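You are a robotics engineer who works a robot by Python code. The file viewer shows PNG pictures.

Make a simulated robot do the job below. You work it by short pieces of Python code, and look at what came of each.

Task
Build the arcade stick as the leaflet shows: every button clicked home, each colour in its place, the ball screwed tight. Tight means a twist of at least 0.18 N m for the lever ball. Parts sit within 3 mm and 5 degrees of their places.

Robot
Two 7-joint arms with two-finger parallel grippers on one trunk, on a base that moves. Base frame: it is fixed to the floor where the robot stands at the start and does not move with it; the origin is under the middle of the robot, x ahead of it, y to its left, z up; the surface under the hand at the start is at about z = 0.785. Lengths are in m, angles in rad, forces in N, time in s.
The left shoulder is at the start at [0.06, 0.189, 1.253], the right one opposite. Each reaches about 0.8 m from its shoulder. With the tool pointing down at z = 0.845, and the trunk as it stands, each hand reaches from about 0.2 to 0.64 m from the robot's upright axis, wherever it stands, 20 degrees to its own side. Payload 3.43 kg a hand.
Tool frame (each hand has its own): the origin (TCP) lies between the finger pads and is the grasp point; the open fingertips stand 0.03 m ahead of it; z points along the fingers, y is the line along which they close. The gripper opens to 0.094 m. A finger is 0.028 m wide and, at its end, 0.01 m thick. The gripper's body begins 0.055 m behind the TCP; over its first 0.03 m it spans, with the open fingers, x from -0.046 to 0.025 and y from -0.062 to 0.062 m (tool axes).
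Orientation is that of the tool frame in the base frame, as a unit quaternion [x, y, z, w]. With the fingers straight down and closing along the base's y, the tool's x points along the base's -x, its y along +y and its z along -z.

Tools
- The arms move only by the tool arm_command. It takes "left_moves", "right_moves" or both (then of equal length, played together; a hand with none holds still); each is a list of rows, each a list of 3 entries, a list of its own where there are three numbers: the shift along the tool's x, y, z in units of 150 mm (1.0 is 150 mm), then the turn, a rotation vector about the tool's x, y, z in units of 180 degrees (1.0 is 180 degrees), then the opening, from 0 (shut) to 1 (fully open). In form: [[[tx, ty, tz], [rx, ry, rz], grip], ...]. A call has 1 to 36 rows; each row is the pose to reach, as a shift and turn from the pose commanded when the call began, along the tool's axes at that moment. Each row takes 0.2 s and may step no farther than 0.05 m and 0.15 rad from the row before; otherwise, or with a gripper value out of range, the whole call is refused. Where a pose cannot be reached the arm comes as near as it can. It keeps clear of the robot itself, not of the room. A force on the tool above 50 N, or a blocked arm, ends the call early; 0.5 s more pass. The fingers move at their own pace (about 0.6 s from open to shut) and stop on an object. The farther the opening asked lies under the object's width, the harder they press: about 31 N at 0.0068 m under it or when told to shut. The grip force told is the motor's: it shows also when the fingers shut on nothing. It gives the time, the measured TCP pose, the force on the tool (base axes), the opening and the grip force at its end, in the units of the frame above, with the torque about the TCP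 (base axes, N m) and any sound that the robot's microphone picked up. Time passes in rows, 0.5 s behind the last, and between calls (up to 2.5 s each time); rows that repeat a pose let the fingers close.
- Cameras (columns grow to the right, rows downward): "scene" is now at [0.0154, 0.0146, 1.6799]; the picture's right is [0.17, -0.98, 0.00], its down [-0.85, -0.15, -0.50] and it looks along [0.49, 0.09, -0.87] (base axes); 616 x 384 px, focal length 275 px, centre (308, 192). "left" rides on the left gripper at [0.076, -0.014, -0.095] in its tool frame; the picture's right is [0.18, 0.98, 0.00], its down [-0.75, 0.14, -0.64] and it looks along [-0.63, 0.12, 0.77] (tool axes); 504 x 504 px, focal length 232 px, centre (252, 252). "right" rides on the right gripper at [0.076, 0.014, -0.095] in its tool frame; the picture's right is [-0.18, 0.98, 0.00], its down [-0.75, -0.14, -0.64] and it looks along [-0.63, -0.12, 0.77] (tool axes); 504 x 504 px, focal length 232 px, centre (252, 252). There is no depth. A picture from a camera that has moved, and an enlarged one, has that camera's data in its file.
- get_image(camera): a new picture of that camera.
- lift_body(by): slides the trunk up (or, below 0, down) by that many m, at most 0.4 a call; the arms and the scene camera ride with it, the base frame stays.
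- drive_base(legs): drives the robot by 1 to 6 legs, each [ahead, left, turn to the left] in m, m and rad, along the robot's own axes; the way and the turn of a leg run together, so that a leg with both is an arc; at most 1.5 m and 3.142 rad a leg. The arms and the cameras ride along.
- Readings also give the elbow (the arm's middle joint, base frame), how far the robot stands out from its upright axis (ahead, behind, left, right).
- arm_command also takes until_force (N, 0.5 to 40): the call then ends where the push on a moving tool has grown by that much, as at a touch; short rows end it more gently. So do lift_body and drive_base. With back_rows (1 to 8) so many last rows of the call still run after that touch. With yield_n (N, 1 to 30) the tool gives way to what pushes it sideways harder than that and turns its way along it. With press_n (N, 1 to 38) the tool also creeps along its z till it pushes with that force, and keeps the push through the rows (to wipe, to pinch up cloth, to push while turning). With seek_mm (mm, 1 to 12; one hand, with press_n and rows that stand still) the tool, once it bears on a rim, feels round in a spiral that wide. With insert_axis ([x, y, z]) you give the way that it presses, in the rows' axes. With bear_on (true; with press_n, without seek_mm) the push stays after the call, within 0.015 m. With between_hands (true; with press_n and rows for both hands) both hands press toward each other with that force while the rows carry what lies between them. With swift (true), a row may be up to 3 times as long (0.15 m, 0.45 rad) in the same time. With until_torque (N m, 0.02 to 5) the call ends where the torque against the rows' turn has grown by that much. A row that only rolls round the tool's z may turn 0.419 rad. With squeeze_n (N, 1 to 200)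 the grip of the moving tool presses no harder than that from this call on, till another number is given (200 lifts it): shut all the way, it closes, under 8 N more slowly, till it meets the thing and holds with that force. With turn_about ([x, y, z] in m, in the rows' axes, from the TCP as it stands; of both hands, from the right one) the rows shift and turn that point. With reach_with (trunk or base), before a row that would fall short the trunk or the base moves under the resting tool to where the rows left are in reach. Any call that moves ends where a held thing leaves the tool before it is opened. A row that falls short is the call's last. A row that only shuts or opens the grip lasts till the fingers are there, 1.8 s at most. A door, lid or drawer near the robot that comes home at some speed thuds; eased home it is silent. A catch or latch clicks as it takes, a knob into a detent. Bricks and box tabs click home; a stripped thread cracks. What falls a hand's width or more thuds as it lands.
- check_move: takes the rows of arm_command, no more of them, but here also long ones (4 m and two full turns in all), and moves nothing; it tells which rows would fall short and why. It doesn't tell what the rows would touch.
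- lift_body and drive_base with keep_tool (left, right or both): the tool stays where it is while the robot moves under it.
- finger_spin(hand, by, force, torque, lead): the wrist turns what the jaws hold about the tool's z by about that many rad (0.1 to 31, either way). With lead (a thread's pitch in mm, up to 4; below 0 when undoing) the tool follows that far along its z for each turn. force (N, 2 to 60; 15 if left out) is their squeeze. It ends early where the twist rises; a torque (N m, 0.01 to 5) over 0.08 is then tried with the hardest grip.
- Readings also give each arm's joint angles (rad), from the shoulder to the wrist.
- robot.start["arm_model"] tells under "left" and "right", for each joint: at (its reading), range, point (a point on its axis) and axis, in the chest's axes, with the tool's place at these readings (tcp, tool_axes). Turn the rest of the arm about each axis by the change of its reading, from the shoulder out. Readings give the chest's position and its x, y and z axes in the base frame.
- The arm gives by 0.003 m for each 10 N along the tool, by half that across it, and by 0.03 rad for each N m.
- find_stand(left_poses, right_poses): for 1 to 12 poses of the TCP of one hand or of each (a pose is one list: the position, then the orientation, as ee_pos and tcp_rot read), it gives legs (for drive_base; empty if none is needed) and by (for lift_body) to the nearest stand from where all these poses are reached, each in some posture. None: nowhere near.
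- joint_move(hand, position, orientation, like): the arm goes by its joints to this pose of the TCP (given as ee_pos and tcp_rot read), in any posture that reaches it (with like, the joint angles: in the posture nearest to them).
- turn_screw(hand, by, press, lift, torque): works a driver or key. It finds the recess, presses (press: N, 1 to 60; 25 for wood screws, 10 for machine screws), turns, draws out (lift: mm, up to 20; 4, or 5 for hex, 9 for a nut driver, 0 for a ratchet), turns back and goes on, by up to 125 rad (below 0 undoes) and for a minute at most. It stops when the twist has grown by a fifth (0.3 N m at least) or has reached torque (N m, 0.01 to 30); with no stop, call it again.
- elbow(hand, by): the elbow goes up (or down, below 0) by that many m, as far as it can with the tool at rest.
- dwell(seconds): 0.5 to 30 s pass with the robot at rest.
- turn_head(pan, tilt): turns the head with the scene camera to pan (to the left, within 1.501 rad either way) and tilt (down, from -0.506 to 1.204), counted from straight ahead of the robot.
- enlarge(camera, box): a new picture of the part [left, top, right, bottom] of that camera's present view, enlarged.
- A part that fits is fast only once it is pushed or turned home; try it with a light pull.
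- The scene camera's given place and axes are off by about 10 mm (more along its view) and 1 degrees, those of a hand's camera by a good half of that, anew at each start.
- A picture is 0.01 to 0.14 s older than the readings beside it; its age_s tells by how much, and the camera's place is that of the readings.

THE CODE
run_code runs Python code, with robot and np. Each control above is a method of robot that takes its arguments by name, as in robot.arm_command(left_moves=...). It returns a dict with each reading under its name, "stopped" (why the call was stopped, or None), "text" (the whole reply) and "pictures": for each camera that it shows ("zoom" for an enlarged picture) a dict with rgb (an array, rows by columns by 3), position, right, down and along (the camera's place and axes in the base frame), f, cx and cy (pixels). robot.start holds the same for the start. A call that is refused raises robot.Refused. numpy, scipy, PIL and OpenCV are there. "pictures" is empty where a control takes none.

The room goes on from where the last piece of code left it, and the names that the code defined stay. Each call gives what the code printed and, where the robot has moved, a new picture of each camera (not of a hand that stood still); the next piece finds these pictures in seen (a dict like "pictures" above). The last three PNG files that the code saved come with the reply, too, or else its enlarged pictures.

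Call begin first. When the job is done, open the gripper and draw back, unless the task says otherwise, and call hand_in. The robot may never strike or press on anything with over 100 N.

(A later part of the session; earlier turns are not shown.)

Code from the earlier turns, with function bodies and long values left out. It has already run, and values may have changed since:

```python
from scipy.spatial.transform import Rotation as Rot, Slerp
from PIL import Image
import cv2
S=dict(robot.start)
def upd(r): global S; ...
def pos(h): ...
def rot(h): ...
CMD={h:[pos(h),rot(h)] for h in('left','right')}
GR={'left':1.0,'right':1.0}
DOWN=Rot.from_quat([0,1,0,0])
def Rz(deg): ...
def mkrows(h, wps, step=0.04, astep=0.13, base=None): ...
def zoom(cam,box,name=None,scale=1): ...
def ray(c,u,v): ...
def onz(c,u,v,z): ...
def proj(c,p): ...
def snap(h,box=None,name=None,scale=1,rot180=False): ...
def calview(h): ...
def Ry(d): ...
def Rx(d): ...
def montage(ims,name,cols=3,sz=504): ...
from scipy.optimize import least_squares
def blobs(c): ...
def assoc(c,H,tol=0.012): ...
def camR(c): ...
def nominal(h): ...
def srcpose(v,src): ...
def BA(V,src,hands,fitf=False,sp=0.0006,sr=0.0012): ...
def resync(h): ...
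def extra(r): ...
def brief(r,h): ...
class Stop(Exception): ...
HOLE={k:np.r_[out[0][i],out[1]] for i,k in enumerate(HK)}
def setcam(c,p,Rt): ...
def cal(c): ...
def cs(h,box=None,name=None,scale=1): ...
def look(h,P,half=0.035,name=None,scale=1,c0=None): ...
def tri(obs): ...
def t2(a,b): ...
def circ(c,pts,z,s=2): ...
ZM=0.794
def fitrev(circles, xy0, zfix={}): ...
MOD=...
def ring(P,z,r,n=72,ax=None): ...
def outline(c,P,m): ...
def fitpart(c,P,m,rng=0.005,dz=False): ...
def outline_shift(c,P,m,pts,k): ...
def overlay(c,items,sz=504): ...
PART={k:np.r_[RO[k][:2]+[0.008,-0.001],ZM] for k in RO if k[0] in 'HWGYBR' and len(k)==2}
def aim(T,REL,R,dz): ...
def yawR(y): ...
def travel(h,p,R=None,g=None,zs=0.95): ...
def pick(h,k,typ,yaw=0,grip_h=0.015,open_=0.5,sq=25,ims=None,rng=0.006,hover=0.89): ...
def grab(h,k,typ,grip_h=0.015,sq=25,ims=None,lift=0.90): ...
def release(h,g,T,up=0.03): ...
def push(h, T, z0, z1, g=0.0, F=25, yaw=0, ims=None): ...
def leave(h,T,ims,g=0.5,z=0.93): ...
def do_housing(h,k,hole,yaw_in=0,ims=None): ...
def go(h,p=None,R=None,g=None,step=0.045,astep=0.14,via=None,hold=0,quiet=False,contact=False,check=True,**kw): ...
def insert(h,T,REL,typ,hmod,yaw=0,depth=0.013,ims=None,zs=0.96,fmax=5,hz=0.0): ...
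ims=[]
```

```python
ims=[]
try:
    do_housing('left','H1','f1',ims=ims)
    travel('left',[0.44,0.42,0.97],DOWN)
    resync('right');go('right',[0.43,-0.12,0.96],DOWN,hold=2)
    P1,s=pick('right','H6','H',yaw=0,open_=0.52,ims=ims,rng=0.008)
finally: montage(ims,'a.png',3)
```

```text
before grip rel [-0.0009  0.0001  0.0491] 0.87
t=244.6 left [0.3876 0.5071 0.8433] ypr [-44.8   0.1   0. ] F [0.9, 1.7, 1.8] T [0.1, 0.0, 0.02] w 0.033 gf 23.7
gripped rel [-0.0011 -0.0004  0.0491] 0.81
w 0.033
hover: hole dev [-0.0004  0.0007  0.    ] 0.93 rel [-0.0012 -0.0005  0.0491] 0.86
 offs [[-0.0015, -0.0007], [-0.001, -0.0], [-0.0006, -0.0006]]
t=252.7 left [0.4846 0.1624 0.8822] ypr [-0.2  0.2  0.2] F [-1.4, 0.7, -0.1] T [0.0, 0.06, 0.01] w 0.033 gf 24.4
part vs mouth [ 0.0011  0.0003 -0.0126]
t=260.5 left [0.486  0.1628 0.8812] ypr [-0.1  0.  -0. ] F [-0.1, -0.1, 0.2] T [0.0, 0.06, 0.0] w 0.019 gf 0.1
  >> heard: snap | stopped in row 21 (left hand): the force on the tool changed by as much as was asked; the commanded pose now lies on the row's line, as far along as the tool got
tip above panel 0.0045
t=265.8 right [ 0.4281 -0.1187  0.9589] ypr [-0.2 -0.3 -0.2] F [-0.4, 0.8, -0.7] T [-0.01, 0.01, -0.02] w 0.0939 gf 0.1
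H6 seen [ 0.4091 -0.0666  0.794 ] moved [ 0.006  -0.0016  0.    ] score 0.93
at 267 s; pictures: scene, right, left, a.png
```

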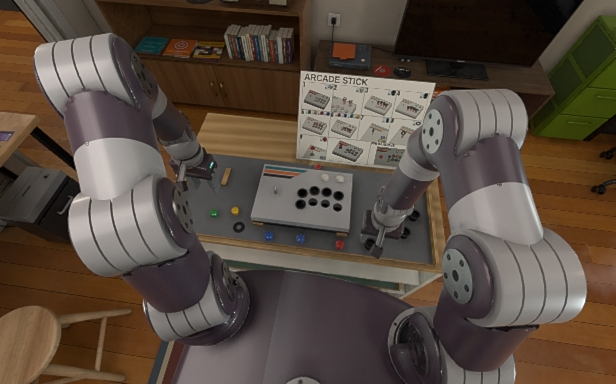

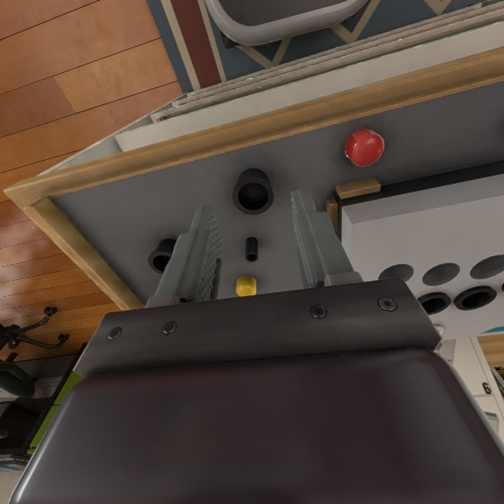

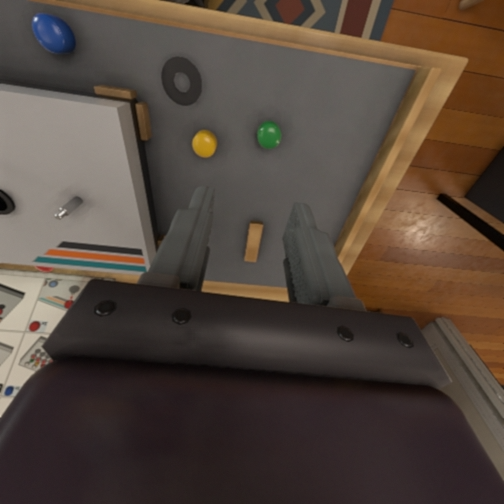

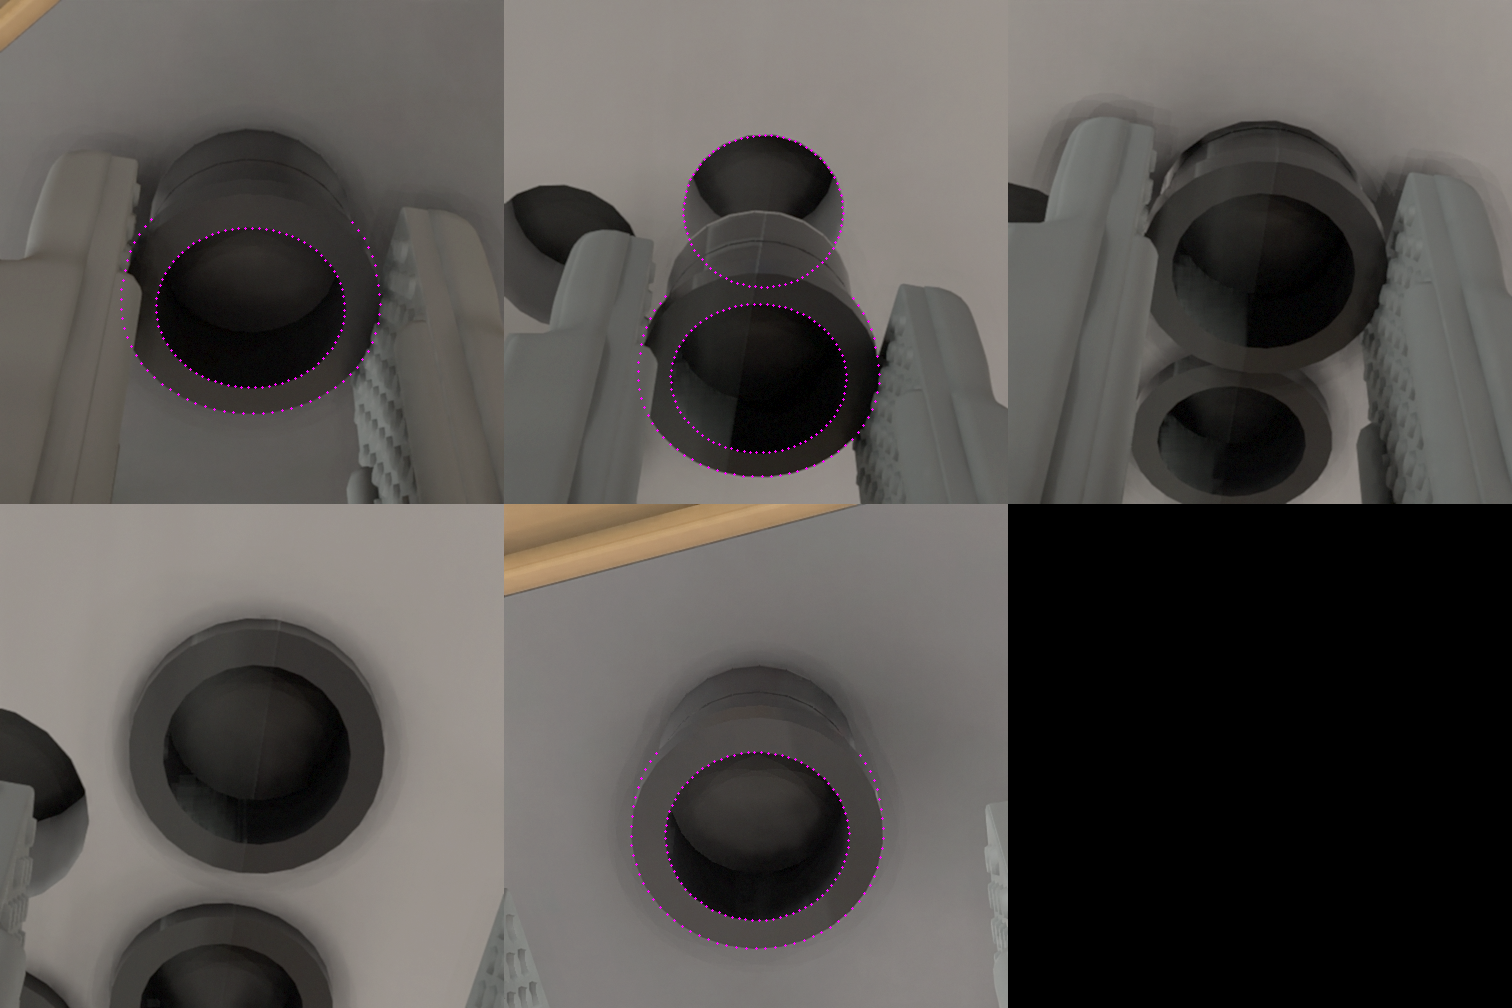

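```python
ims=[]
for k in('H7','H8','Y2','G2','R1'): PART[k][:2]+=[0.004,-0.001]
try:
    do_housing('right','H6','f2',ims=ims)
    P1,s=pick('right','H7','H',yaw=0,open_=0.52,ims=ims,rng=0.008)
finally: montage(ims,'a.png',3)
```

```text
before grip rel [0.0008 0.     0.0482] 0.95
t=271.2 right [ 0.4096 -0.0671  0.8416] ypr [ 0.1  0.1 -0.1] F [0.3, 0.4, 0.1] T [0.0, -0.02, -0.04] w 0.0321 gf 24.3
gripped rel [ 0.0007 -0.0002  0.0482] 0.88
w 0.0321
hover: hole dev [-0.0004 -0.0012  0.    ] 1.03 rel [ 0.0006 -0.0002  0.0482] 0.96
 offs [[0.0013, -0.0008], [0.0007, 0.0011], [0.0005, 0.0005]]
t=278.2 right [0.4988 0.1266 0.8824] ypr [ 0.1 -0.3  0.1] F [3.1, -1.6, 2.0] T [-0.04, -0.13, -0.02] w 0.0321 gf 24.0
part vs mouth [-0.0013  0.0005 -0.0112]
t=286.1 right [0.4995 0.1261 0.8809] ypr [ 0.1  0.2 -0. ] F [0.5, 0.6, 1.8] T [0.05, -0.03, 0.0] w 0.0189 gf 0.1
  >> heard: snap | stopped in row 23 (right hand): the force on the tool changed by as much as was asked; the commanded pose now lies on the row's line, as far along as the tool got
tip above panel 0.0041
H7 seen [ 0.466  -0.1696  0.794 ] moved [ 0.003  -0.0014  0.    ] score 0.88
at 292 s; pictures: scene, right, a.png
```

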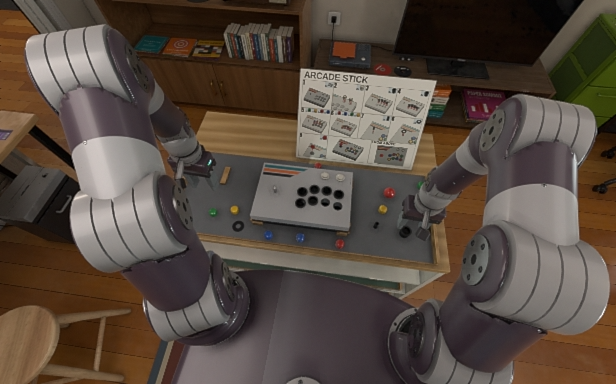

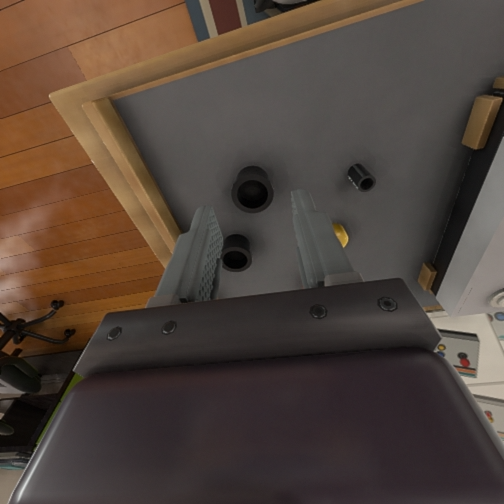

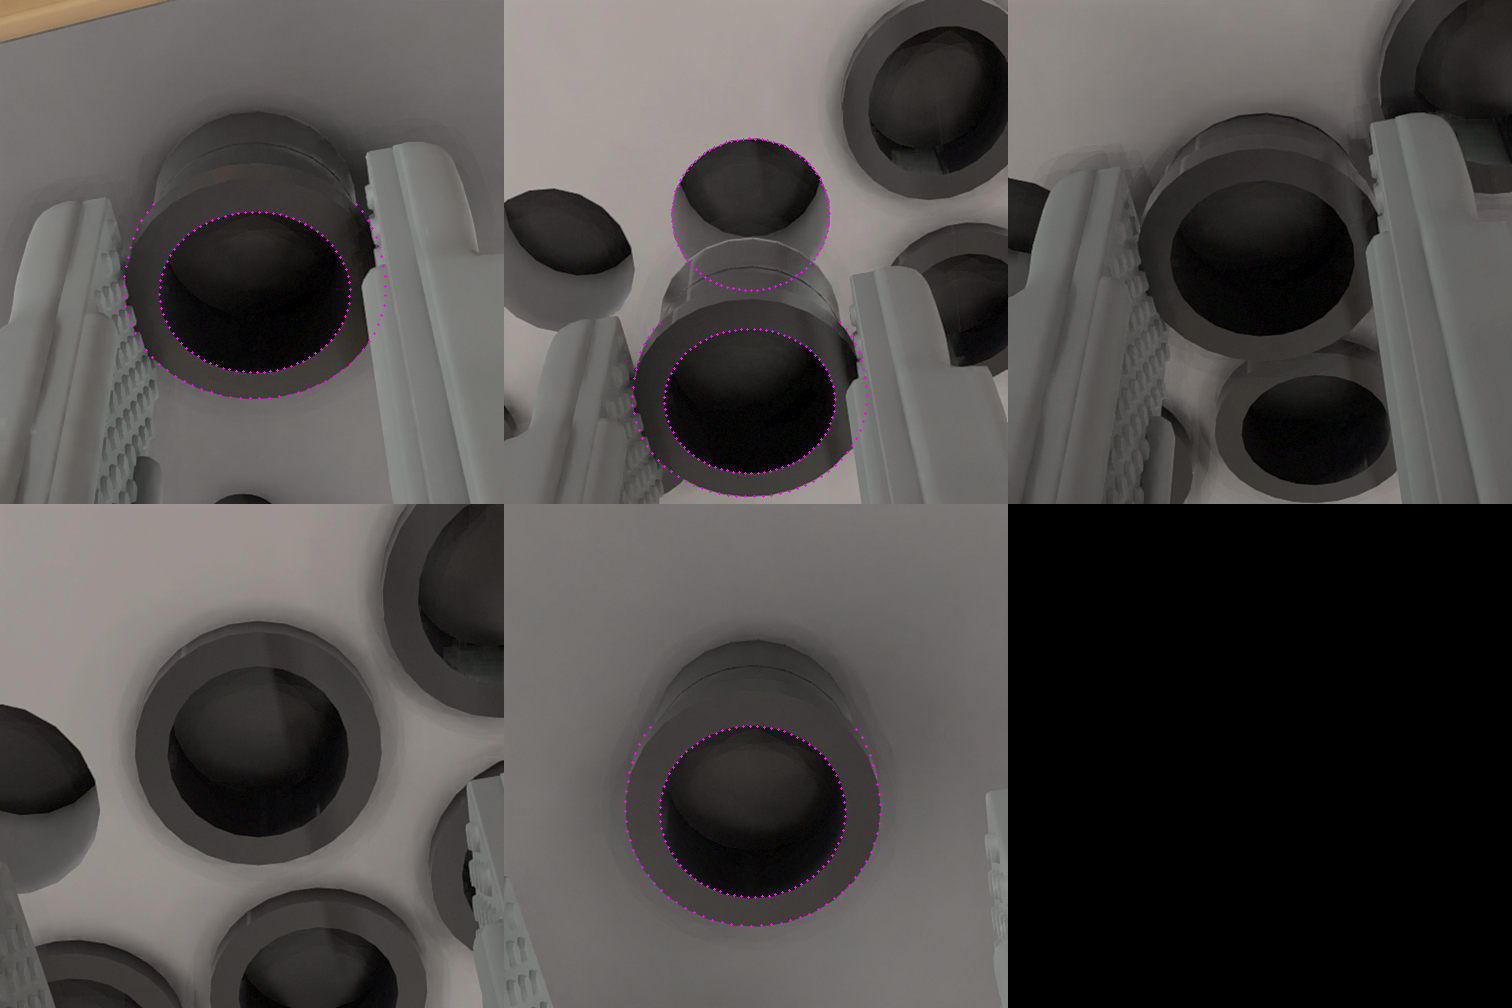

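```python
ims=[]
try:
    do_housing('right','H7','f3',ims=ims)
    P1,s=pick('right','H8','H',yaw=-70,open_=0.52,ims=ims,rng=0.008)
finally: montage(ims,'a.png',3)
```

```text
before grip rel [0.0003 0.0011 0.0473] 0.92
t=295.4 right [ 0.4661 -0.1689  0.8417] ypr [-0.2 -0.   0.1] F [1.0, 0.7, 0.4] T [0.02, 0.01, -0.01] w 0.0329 gf 22.2
gripped rel [ 0.0002 -0.0003  0.0473] 0.89
w 0.0329
hover: hole dev [-0.0007  0.0004  0.    ] 1.0 rel [ 0.0003 -0.0003  0.0473] 0.97
 offs [[-0.0001, 0.0004], [0.0006, 0.0], [0.0007, -0.0001]]
t=302.8 right [0.5029 0.0884 0.8824] ypr [-0.2 -0.   0.1] F [-0.4, 0.5, -1.3] T [0.02, 0.04, 0.01] w 0.0319 gf 20.4
part vs mouth [ 0.0004  0.0004 -0.011 ]
t=310.9 right [0.5022 0.0871 0.8813] ypr [ 0.1 -0.1  0. ] F [0.5, 0.5, 1.1] T [0.02, 0.01, -0.01] w 0.0193 gf 0.1
  >> heard: snap | stopped in row 22 (right hand): the force on the tool changed by as much as was asked; the commanded pose now lies on the row's line, as far along as the tool got
tip above panel 0.0046
H8 seen [ 0.5328 -0.1982  0.794 ] moved [0.0055 0.0005 0.    ] score 0.73
at 316 s; pictures: scene, right, a.png
```

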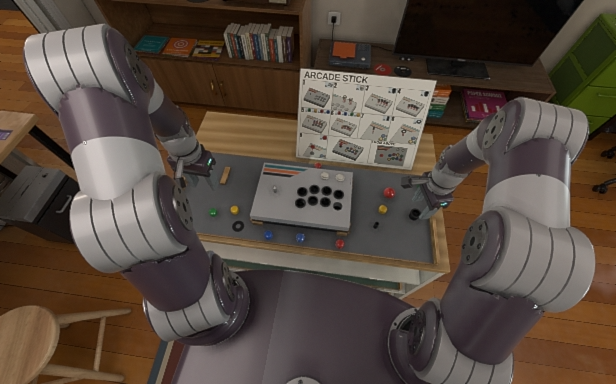

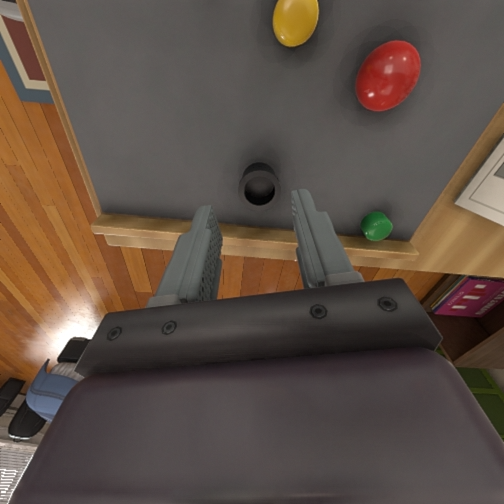

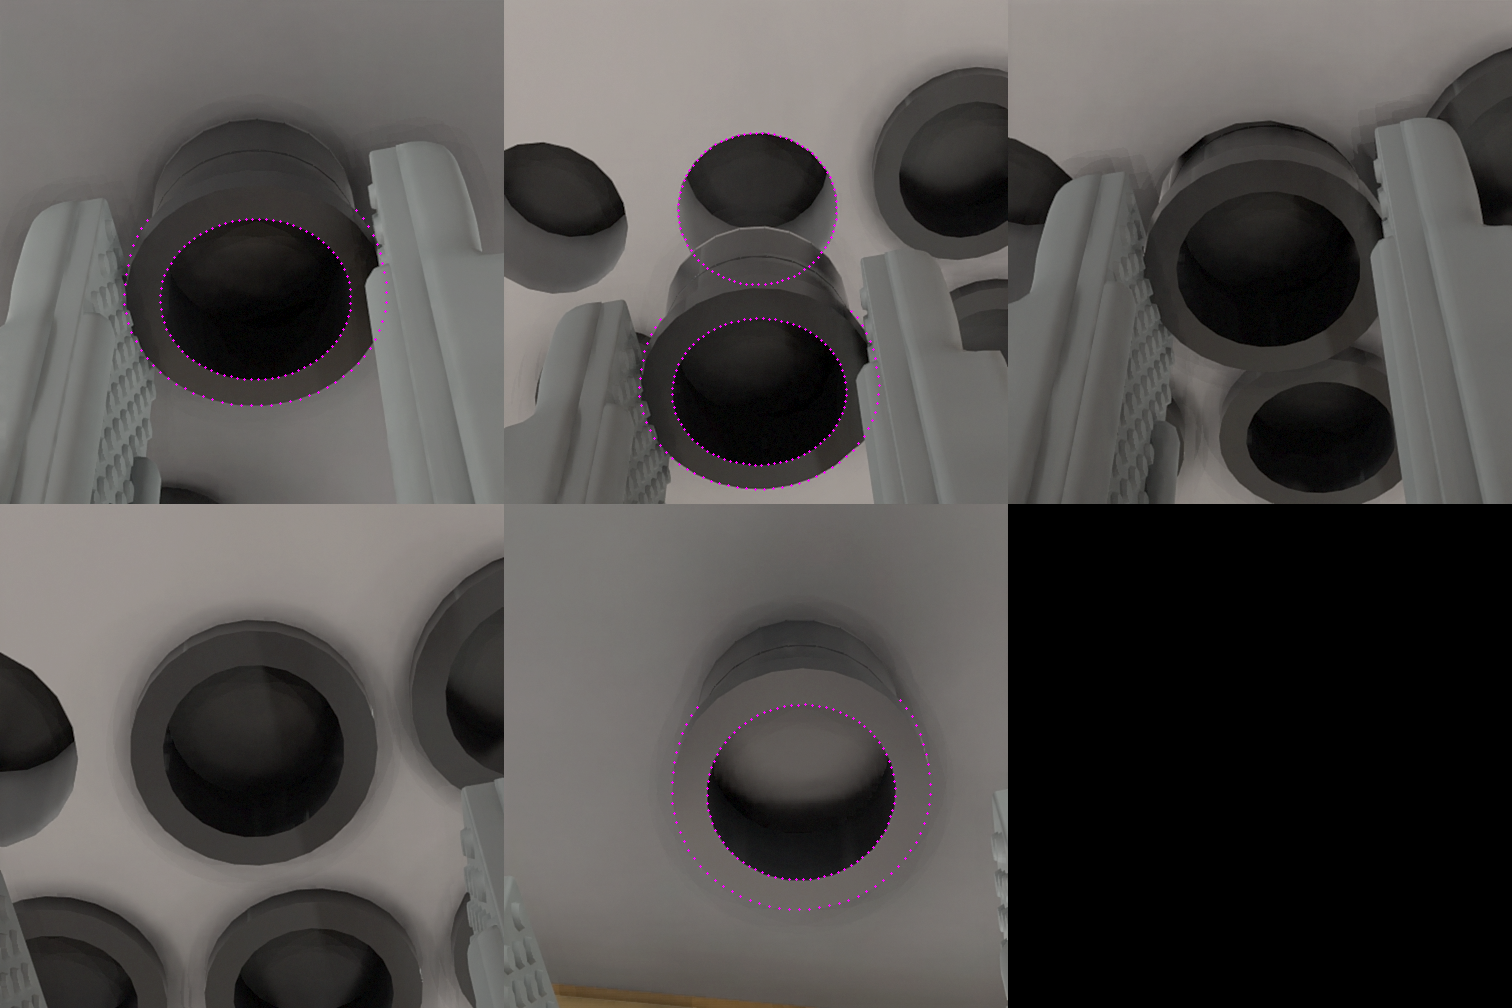

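```python
ims=[]
try:
    do_housing('right','H8','f4',ims=ims)
finally: montage(ims,'a.png',4,380)
P=PART['Y2']
travel('right',[P[0]+0.07,P[1],0.90],DOWN,0.8)
cA=look('right',P+[0,0,0.008],0.025)
go('right',[P[0]-0.07,P[1],0.89],DOWN,hold=2)
cB=look('right',P+[0,0,0.008],0.025)
montage([overlay(cA,[],700),overlay(cB,[],700)],'b.png',2,700)
```

```text
before grip rel [-0.0004  0.0005  0.0488] 0.83
t=319.1 right [ 0.5325 -0.1999  0.8429] ypr [-70.    0.2  -0.1] F [-1.5, 0.6, 0.4] T [-0.04, 0.0, -0.01] w 0.0324 gf 23.8
gripped rel [-0.0004 -0.0004  0.0488] 0.78
w 0.0324
hover: hole dev [-0.0005  0.0001  0.    ] 0.98 rel [-0.0003 -0.0005  0.0488] 0.92
 offs [[-0.0007, 0.001], [-0.0001, 0.001], [0.0, 0.0007]]
t=326.9 right [0.496  0.0469 0.8835] ypr [-0.1 -0.1  0.1] F [0.7, -0.4, 0.7] T [-0.01, 0.0, -0.01] w 0.0324 gf 23.7
part vs mouth [ 0.0003 -0.0008 -0.0113]
t=335.1 right [0.4973 0.0484 0.8814] ypr [-0.1  0.2  0. ] F [0.9, 0.3, 1.8] T [0.04, -0.1, 0.03] w 0.0191 gf 0.0
  >> heard: snap | stopped in row 22 (right hand): the force on the tool changed by as much as was asked; the commanded pose now lies on the row's line, as far along as the tool got
tip above panel 0.0047
t=340.6 right [ 0.4612 -0.0999  0.8899] ypr [-0.2 -0.2 -0. ] F [0.5, 0.2, -0.5] T [0.04, -0.01, -0.03] w 0.0751 gf 0.1
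at 341 s; pictures: scene, right, a.png, b.png
```

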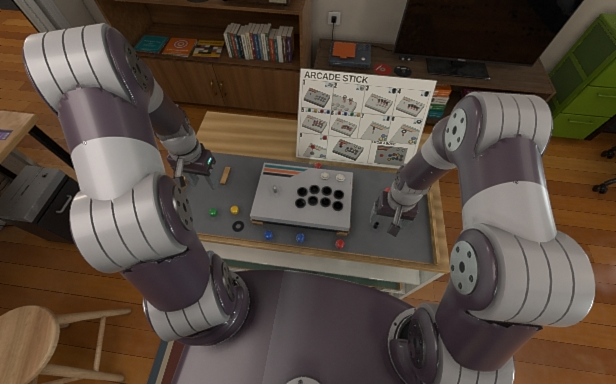

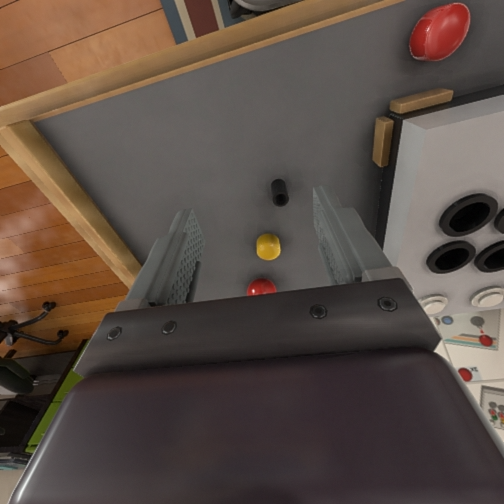

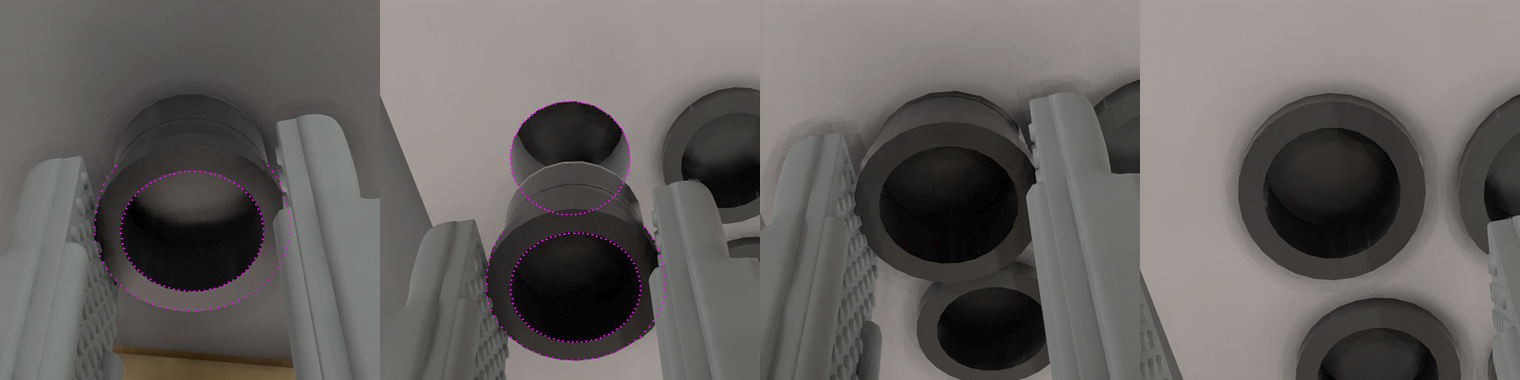

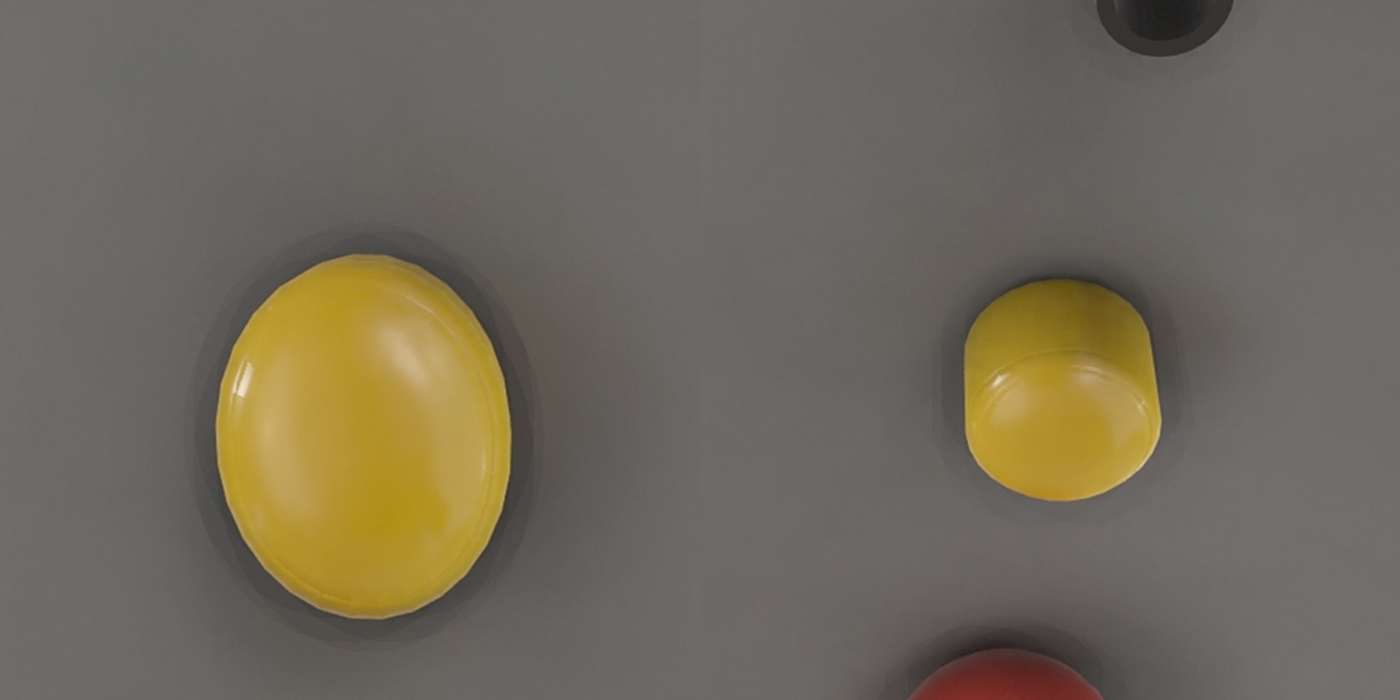

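```python
def sil(c,P):
    hsv=cv2.cvtColor(c['rgb'],cv2.COLOR_RGB2HSV);m=(hsv[:,:,1]>90).astype(np.uint8)
    m=cv2.morphologyEx(m,cv2.MORPH_OPEN,np.ones((3,3)))
    cs_,_=cv2.findContours(m,cv2.RETR_EXTERNAL,cv2.CHAIN_APPROX_NONE);uv=proj(c,P)
    k=max(cs_,key=lambda k:cv2.pointPolygonTest(k,(float(uv[0]),float(uv[1])),True))
    return cv2.convexHull(k)[:,0,:]+0.5
dirs=np.stack([np.cos(np.linspace(0,2*np.pi,48,endpoint=False)),np.sin(np.linspace(0,2*np.pi,48,endpoint=False))],1)
def supp(uv): return (uv@dirs.T).max(0)
SS=[(c,supp(sil(c,P+[0,0,0.008]))+0.4) for c in(cA,cB)]
def capprof(x): return [(0,x[2]-x[5]),(x[6],x[2]),(x[3],x[2]),(x[4],x[2]-0.002)]
def res(x):
    o=[]
    for c,s in SS:
        uv=np.concatenate([proj(c,ring([x[0],x[1],ZM],z,r)) for z,r in capprof(x)]);o.append(supp(uv)-s)
    o.append([(x[6]-0.002)/0.001,(x[5]-0.0005)/0.001,(x[4]-x[3]-0.002)/0.001])
    return np.concatenate(o)
s=least_squares(res,[P[0],P[1],0.012,0.014,0.016,0.0005,0.002],x_scale=0.001);print(np.round(s.x,4),s.fun.std())
PART['Y2'][:2]=s.x[:2]
```

```text
[ 5.355e-01 -9.860e-02  1.210e-02  1.530e-02  1.730e-02  5.000e-04
  4.000e-04] 1.2676039423005379
at 341 s; pictures: none, as the robot has not moved
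```

```python
MOD['C']=dict(parts=[[(0.0003,0.0119),(0.0153,0.0119),(0.0173,0.010)]],top=[])
MOD['Hs']=dict(parts=[[(-0.004,0.0169),(0,0.0169)]],top=[(0,0.0123)])
ims=[]
try:
    P1,s=pick('right','Y2','C',yaw=0,open_=0.42,ims=ims,rng=0.004,hover=0.88)
    REL=grab('right','Y2','C',grip_h=0.009,ims=ims,sq=20)
    T=HOLE['b3']+[0,0,0.004]
    d,REL=insert('right',T,REL,'C','Hs',depth=0.006,ims=ims,fmax=4)
finally: montage(ims,'a.png',2,600)
```

```text
Y2 seen [ 0.535  -0.0991  0.794 ] moved [-0.0005 -0.0005  0.    ] score 1.07
before grip rel [-0.0005  0.      0.0397] 0.97
t=346.2 right [ 0.5357 -0.0988  0.8343] ypr [-0.1 -0.   0.2] F [-1.2, 0.4, 1.3] T [0.01, 0.03, 0.03] w 0.0227 gf 18.6
gripped rel [-0.0011 -0.0005  0.0397] 0.72
w 0.0227
hover: hole dev [-0.0005  0.      0.    ] 0.79 rel [-0.001  -0.0004  0.0397] 0.88
 offs [[0.0002, 0.0009], [-0.0009, 0.0002], [0.0, 0.0005]]
t=353.3 right [0.5432 0.0897 0.8843] ypr [ 0.  -0.1  0.1] F [0.2, -0.4, -1.4] T [0.03, -0.01, 0.01] w 0.0227 gf 18.1
part vs mouth [ 0.0011  0.0001 -0.0052]
at 353 s; pictures: scene, right, a.png
```

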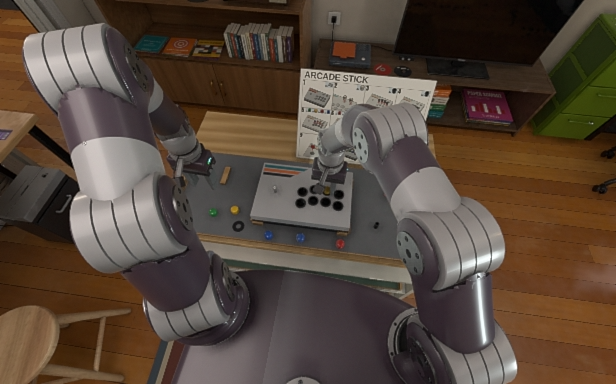

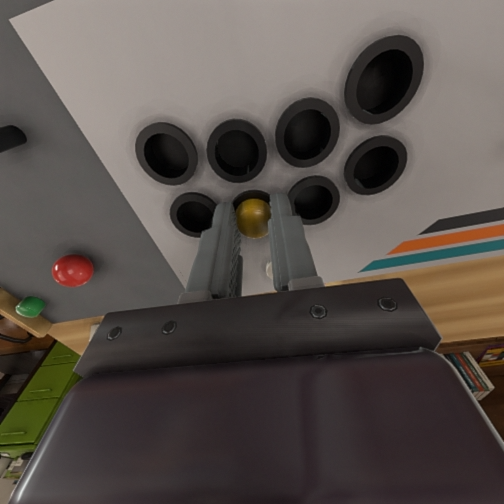

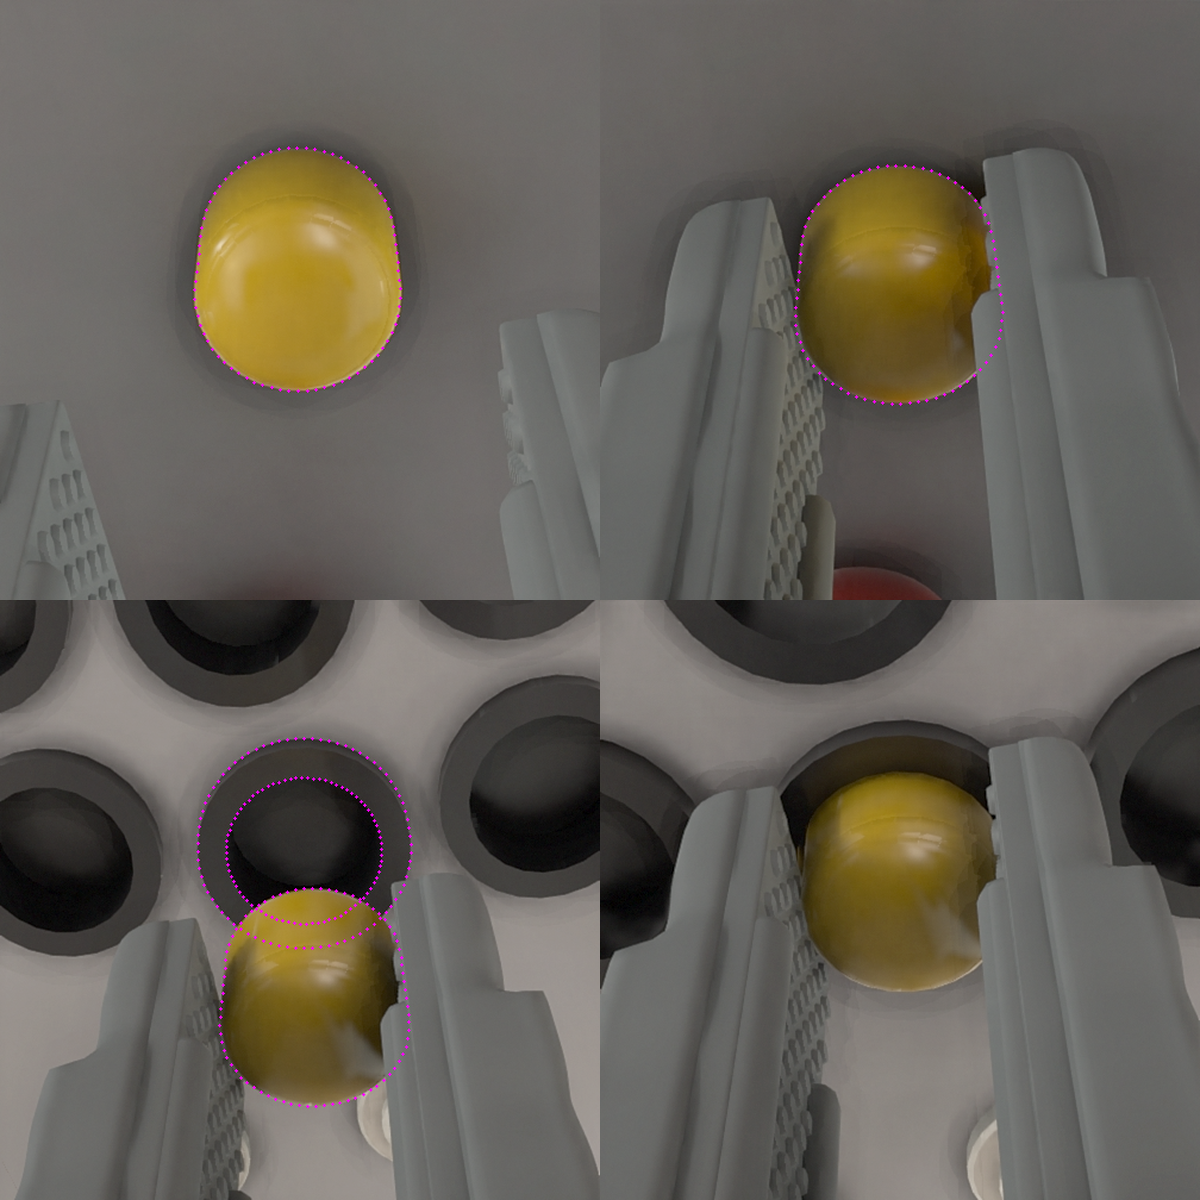

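```python
ims=[]
release('right',0.33,T,up=0.02)
ims.append(overlay(look('right',T+[0,0,0.005],0.03),[]))
r=push('right',T,0.02,-0.002,g=0.0,F=22)
ims.append(overlay(look('right',T+[0,0,0.005],0.03),[]))
leave('right',T,ims)
montage(ims,'a.png',3)
travel('right',[PART['G2'][0]-0.01,PART['G2'][1]+0.005,0.90],yawR(-90),0.42)
cA=look('right',PART['G2']+[0,0,0.008],0.045)
Pg,s=fitpart(cA,PART['G2'],MOD['C'],0.01);print(Pg,s)
Image.fromarray(overlay(cA,[(Pg,MOD['C'])],1008)).save('b.png')
```

```text
t=361.7 right [0.5436 0.0889 0.8867] ypr [ 0.  -0.1 -0. ] F [0.9, 0.2, 0.9] T [0.01, 0.08, -0.02] w 0.0004 gf 0.3
  >> heard: snap | stopped in row 20 (right hand): the force on the tool changed by as much as was asked; the commanded pose now lies on the row's line, as far along as the tool got
tip above panel 0.0096
[ 0.65136773 -0.22410693  0.794     ] 0.8920146
at 367 s; pictures: scene, right, a.png, b.png
```

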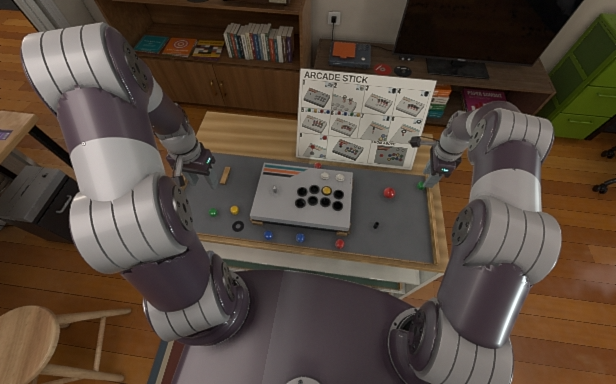

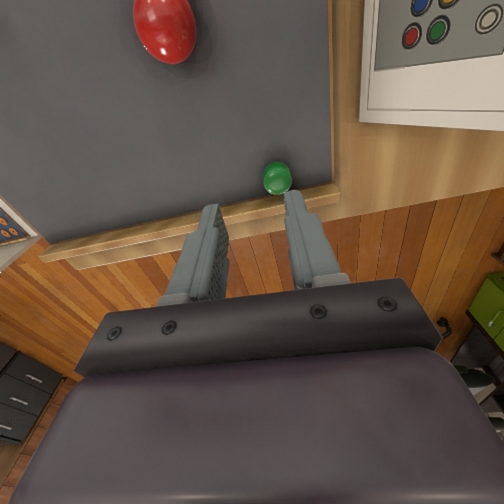

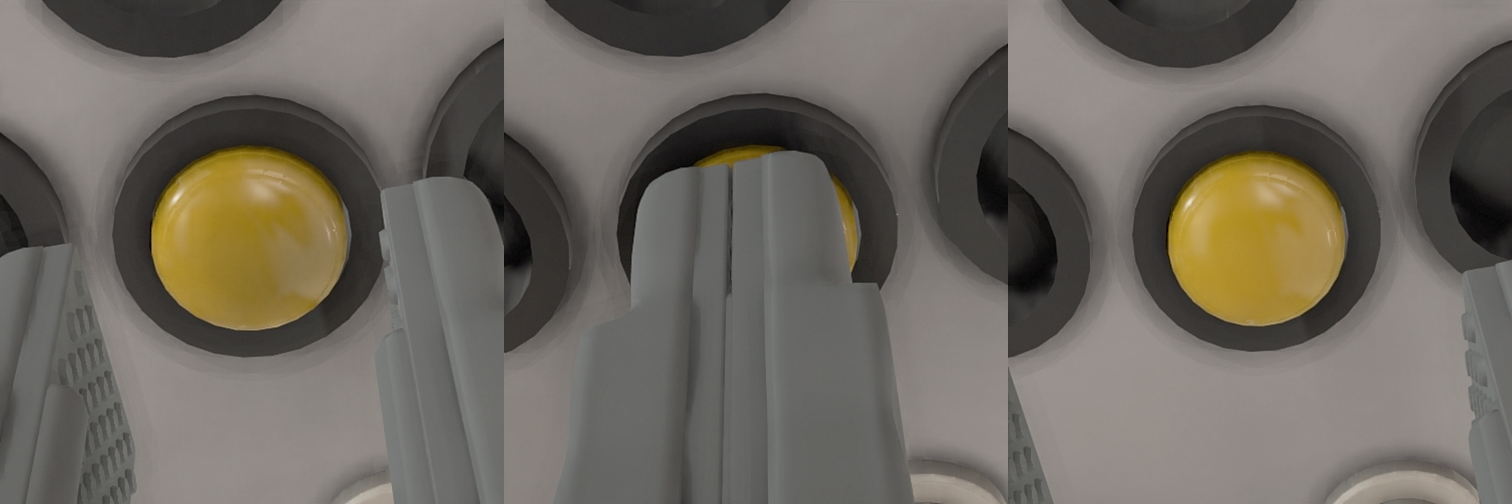

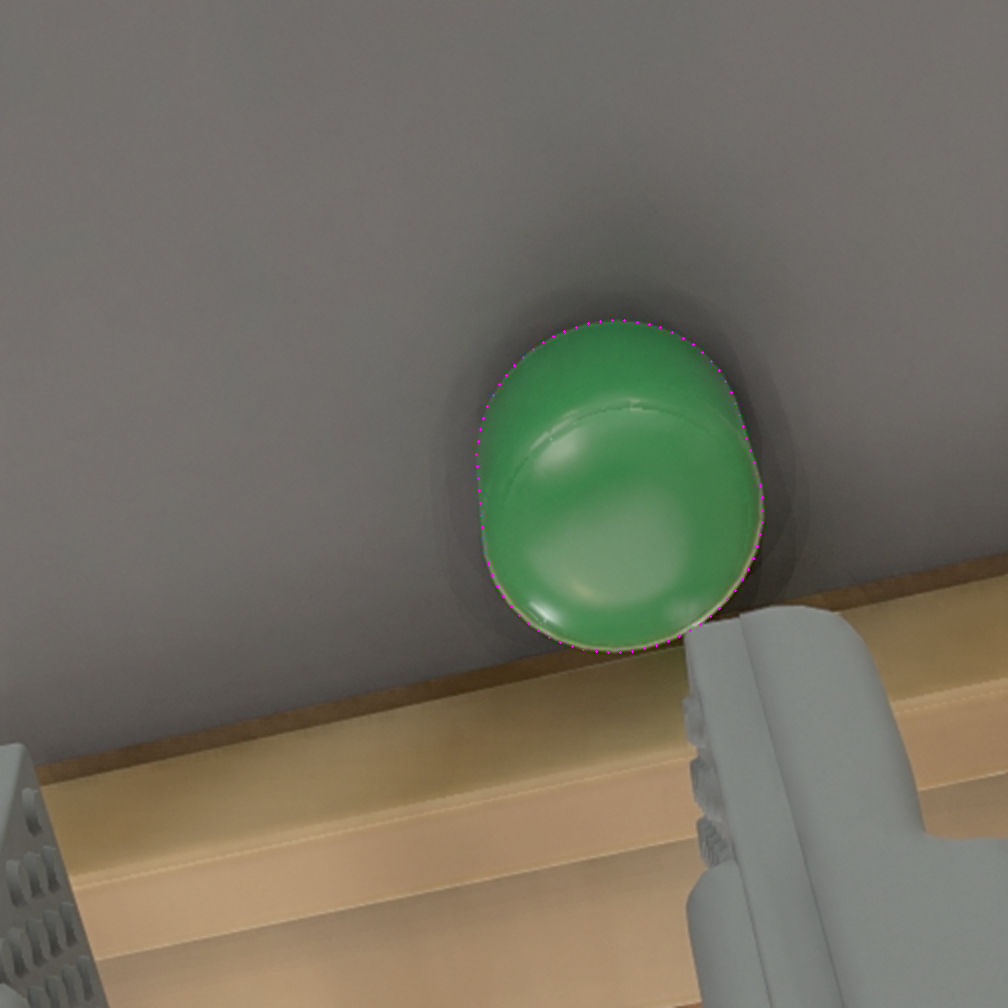

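```python
print('mat edge',[np.round(onz(cA,u/2,v/2,ZM),4) for u,v in((40,765),(400,685),(1000,552))])
print('wall top inner if y same', [np.round(onz(cA,400/2,812/2,z),4) for z in(0.80,0.805,0.81,0.815)])
c=cs('right');sc=seen['scene']
print('leaflet BR',np.round(onz(c,360,122,0.79),3),np.round(onz(sc,414,169,0.79),3))
print('leaflet edge rays',[np.round(onz(c,503,130,z),3) for z in(0.85,0.87,0.89,0.91)])
print('TR',[np.round(onz(sc,436,80,z),3) for z in(0.95,1.0,1.03,1.06)])
print('TL',[np.round(onz(sc,300,69,z),3) for z in(0.95,1.0,1.03,1.06)],np.round(onz(sc,297,158,0.79),3))
```

```text
mat edge [array([ 0.5923, -0.2451,  0.794 ]), array([ 0.6288, -0.2431,  0.794 ]), array([ 0.6859, -0.2401,  0.794 ])]
wall top inner if y same [array([ 0.6269, -0.2534,  0.8   ]), array([ 0.6274, -0.2506,  0.805 ]), array([ 0.6279, -0.2477,  0.81  ]), array([ 0.6284, -0.2449,  0.815 ])]
leaflet BR [ 0.723 -0.195  0.79 ] [ 0.702 -0.2    0.79 ]
leaflet edge rays [array([ 0.783, -0.199,  0.85 ]), array([ 0.765, -0.191,  0.87 ]), array([ 0.747, -0.183,  0.89 ]), array([ 0.728, -0.175,  0.91 ])]
TR [array([ 0.98 , -0.228,  0.95 ]), array([ 0.911, -0.204,  1.   ]), array([ 0.87, -0.19,  1.03]), array([ 0.828, -0.176,  1.06 ])]
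TL [array([0.956, 0.255, 0.95 ]), array([0.889, 0.241, 1.   ]), array([0.848, 0.233, 1.03 ]), array([0.808, 0.224, 1.06 ])] [0.678 0.217 0.79 ]
at 367 s; pictures: none, as the robot has not moved
```

```python
def do_cap(h,k,hole,ims=None,yaw_in=0,skipgrab=None):
    REL=grab(h,k,'C',grip_h=0.009,ims=ims,sq=20) if skipgrab is None else skipgrab
    if not 0.021<S[h+'_width']<0.025: raise Stop('bad grip')
    T=HOLE[hole]+[0,0,0.004]
    d,REL=insert(h,T,REL,'C','Hs',yaw=yaw_in,depth=0.006,ims=ims,fmax=4)
    globals()['LAST']=(T,REL)
    if d[2]>-0.003: raise Stop('not in')
    finish_cap(h,T,ims,yaw_in)
def finish_cap(h,T,ims,yaw_in=0):
    release(h,0.32,T,up=0.02)
    r=push(h,T,0.02,-0.002,g=0.0,F=22,yaw=yaw_in)
    leave(h,T,ims)
    if 'snap' not in r['text']: raise Stop('no snap')
PART['G2']=Pg
ims=[]
try:
    go('right',[Pg[0],Pg[1],0.875],yawR(-87),hold=2)
    c=look('right',Pg+[0,0,0.008],0.035);Pg,s=fitpart(c,Pg,MOD['C'],0.003);print(Pg,s);PART['G2']=Pg
    do_cap('right','G2','b4',ims=ims)
finally: montage(ims,'a.png',2,600)
```

```text
t=368.3 right [ 0.65   -0.2251  0.8739] ypr [-86.9   0.2  -0. ] F [0.0, 0.2, 0.5] T [0.0, 0.0, -0.01] w 0.0398 gf 0.0
[ 0.65256773 -0.22480693  0.794     ] 0.9178044
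before grip rel [-0.0007 -0.0015  0.0405] 0.96
t=372.6 right [ 0.652  -0.2233  0.8348] ypr [-87.1  -0.1   0.1] F [-0.5, 0.3, 1.3] T [-0.01, -0.02, -0.04] w 0.0225 gf 17.5
gripped rel [-0.0014 -0.0005  0.0405] 0.75
w 0.0225
hover: hole dev [-0.0002  0.0001  0.    ] 0.78 rel [-0.0013 -0.0002  0.0405] 0.82
 offs [[0.0004, 0.0], [0.0004, -0.0021], [0.0003, -0.0017]]
t=381.3 right [0.5364 0.0503 0.8836] ypr [-0.1  0.  -0. ] F [-0.1, -0.2, 0.9] T [0.02, 0.01, 0.02] w 0.0225 gf 17.8
part vs mouth [ 0.0002 -0.     -0.0062]
t=389.0 right [0.5389 0.0499 0.8859] ypr [-0.1 -0.   0.2] F [1.2, -2.0, 0.8] T [-0.04, -0.02, 0.02] w 0.0 gf 3.2
  >> heard: snap | stopped in row 19 (right hand): the force on the tool changed by as much as was asked; the commanded pose now lies on the row's line, as far along as the tool got
tip above panel 0.009
at 391 s; pictures: scene, right, a.png
```

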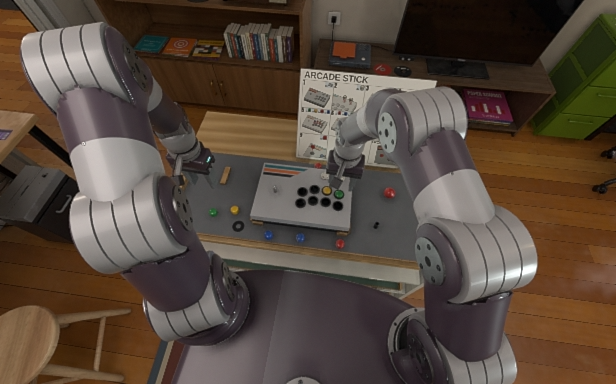

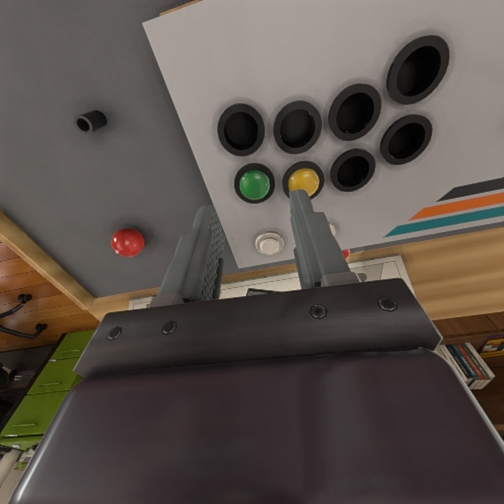

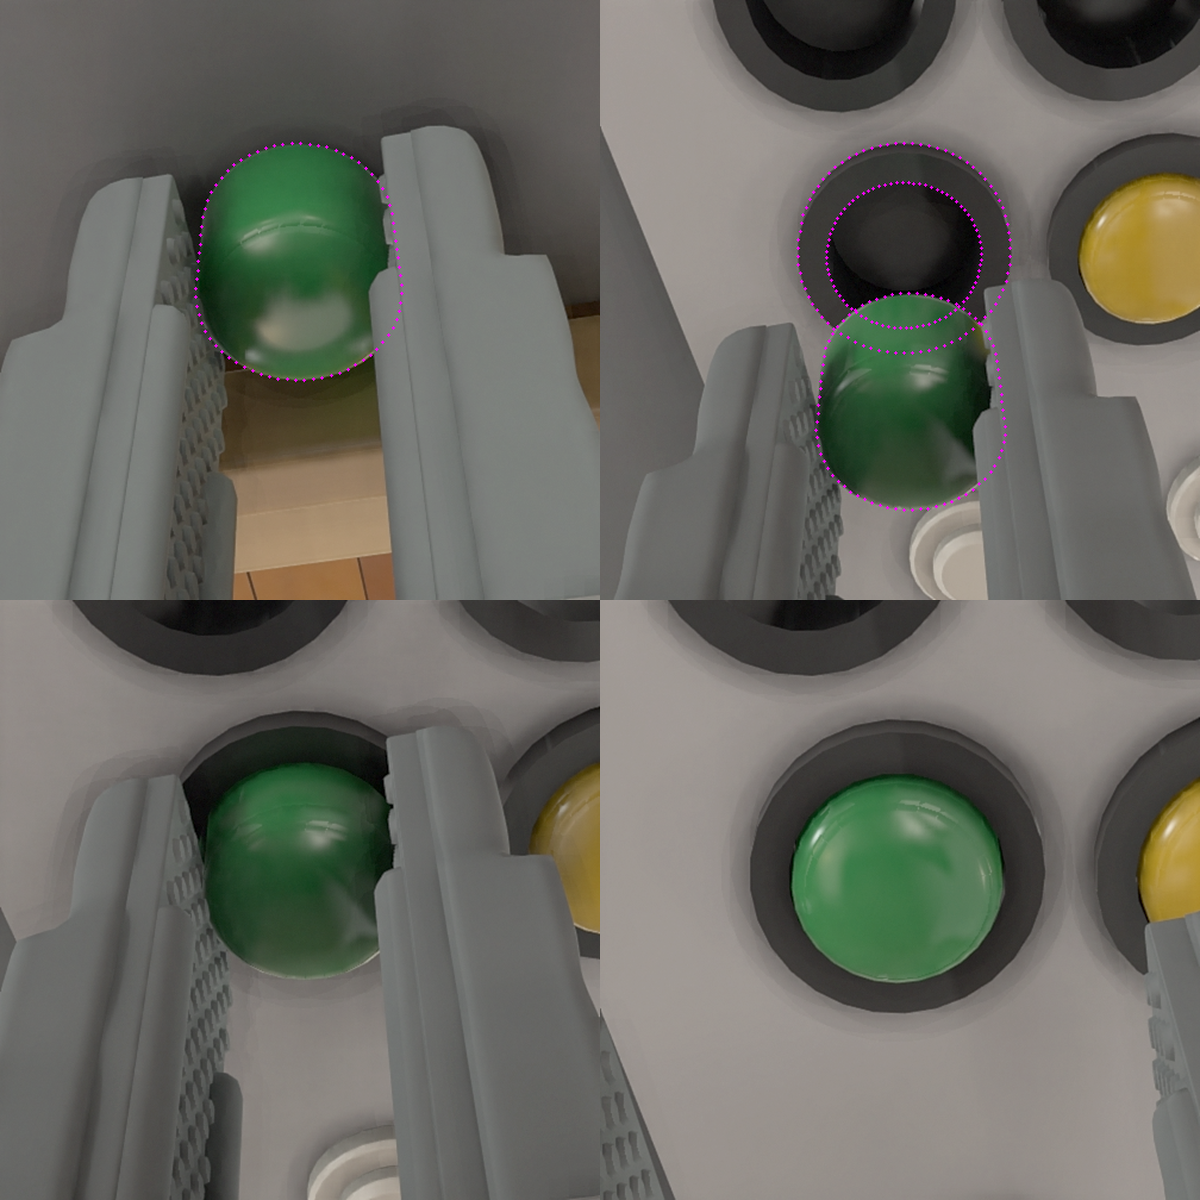

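```python
travel('right',[0.44,-0.17,0.98],DOWN)
resync('left');go('left',[0.47,0.38,0.97],DOWN,hold=2)
travel('left',[0.63,0.135,0.92],DOWN,0.42)
c=look('left',PART['R2']+[0,0,0.008],0.05)
Pg,s=fitpart(c,PART['R2']+[0.005,0,0],MOD['C'],0.012);print(Pg,s)
Image.fromarray(overlay(c,[(Pg,MOD['C'])],1008)).save('b.png')
for z in(0.90,0.834):
    print(robot.check_move(left_moves=mkrows('left',[([Pg[0],Pg[1],0.90],DOWN,0.42),([Pg[0],Pg[1],z],DOWN,0.42)]))['text'])
```

```text
t=394.4 left [0.4696 0.3781 0.9698] ypr [-0.2  0.1 -0.1] F [-0.2, -0.2, -0.7] T [0.0, -0.04, 0.0] w 0.047 gf 0.1
[0.66517255 0.1367445  0.794     ] 0.7698889
every row is in reach
every row is in reach
at 397 s; pictures: scene, right, left, b.png
```

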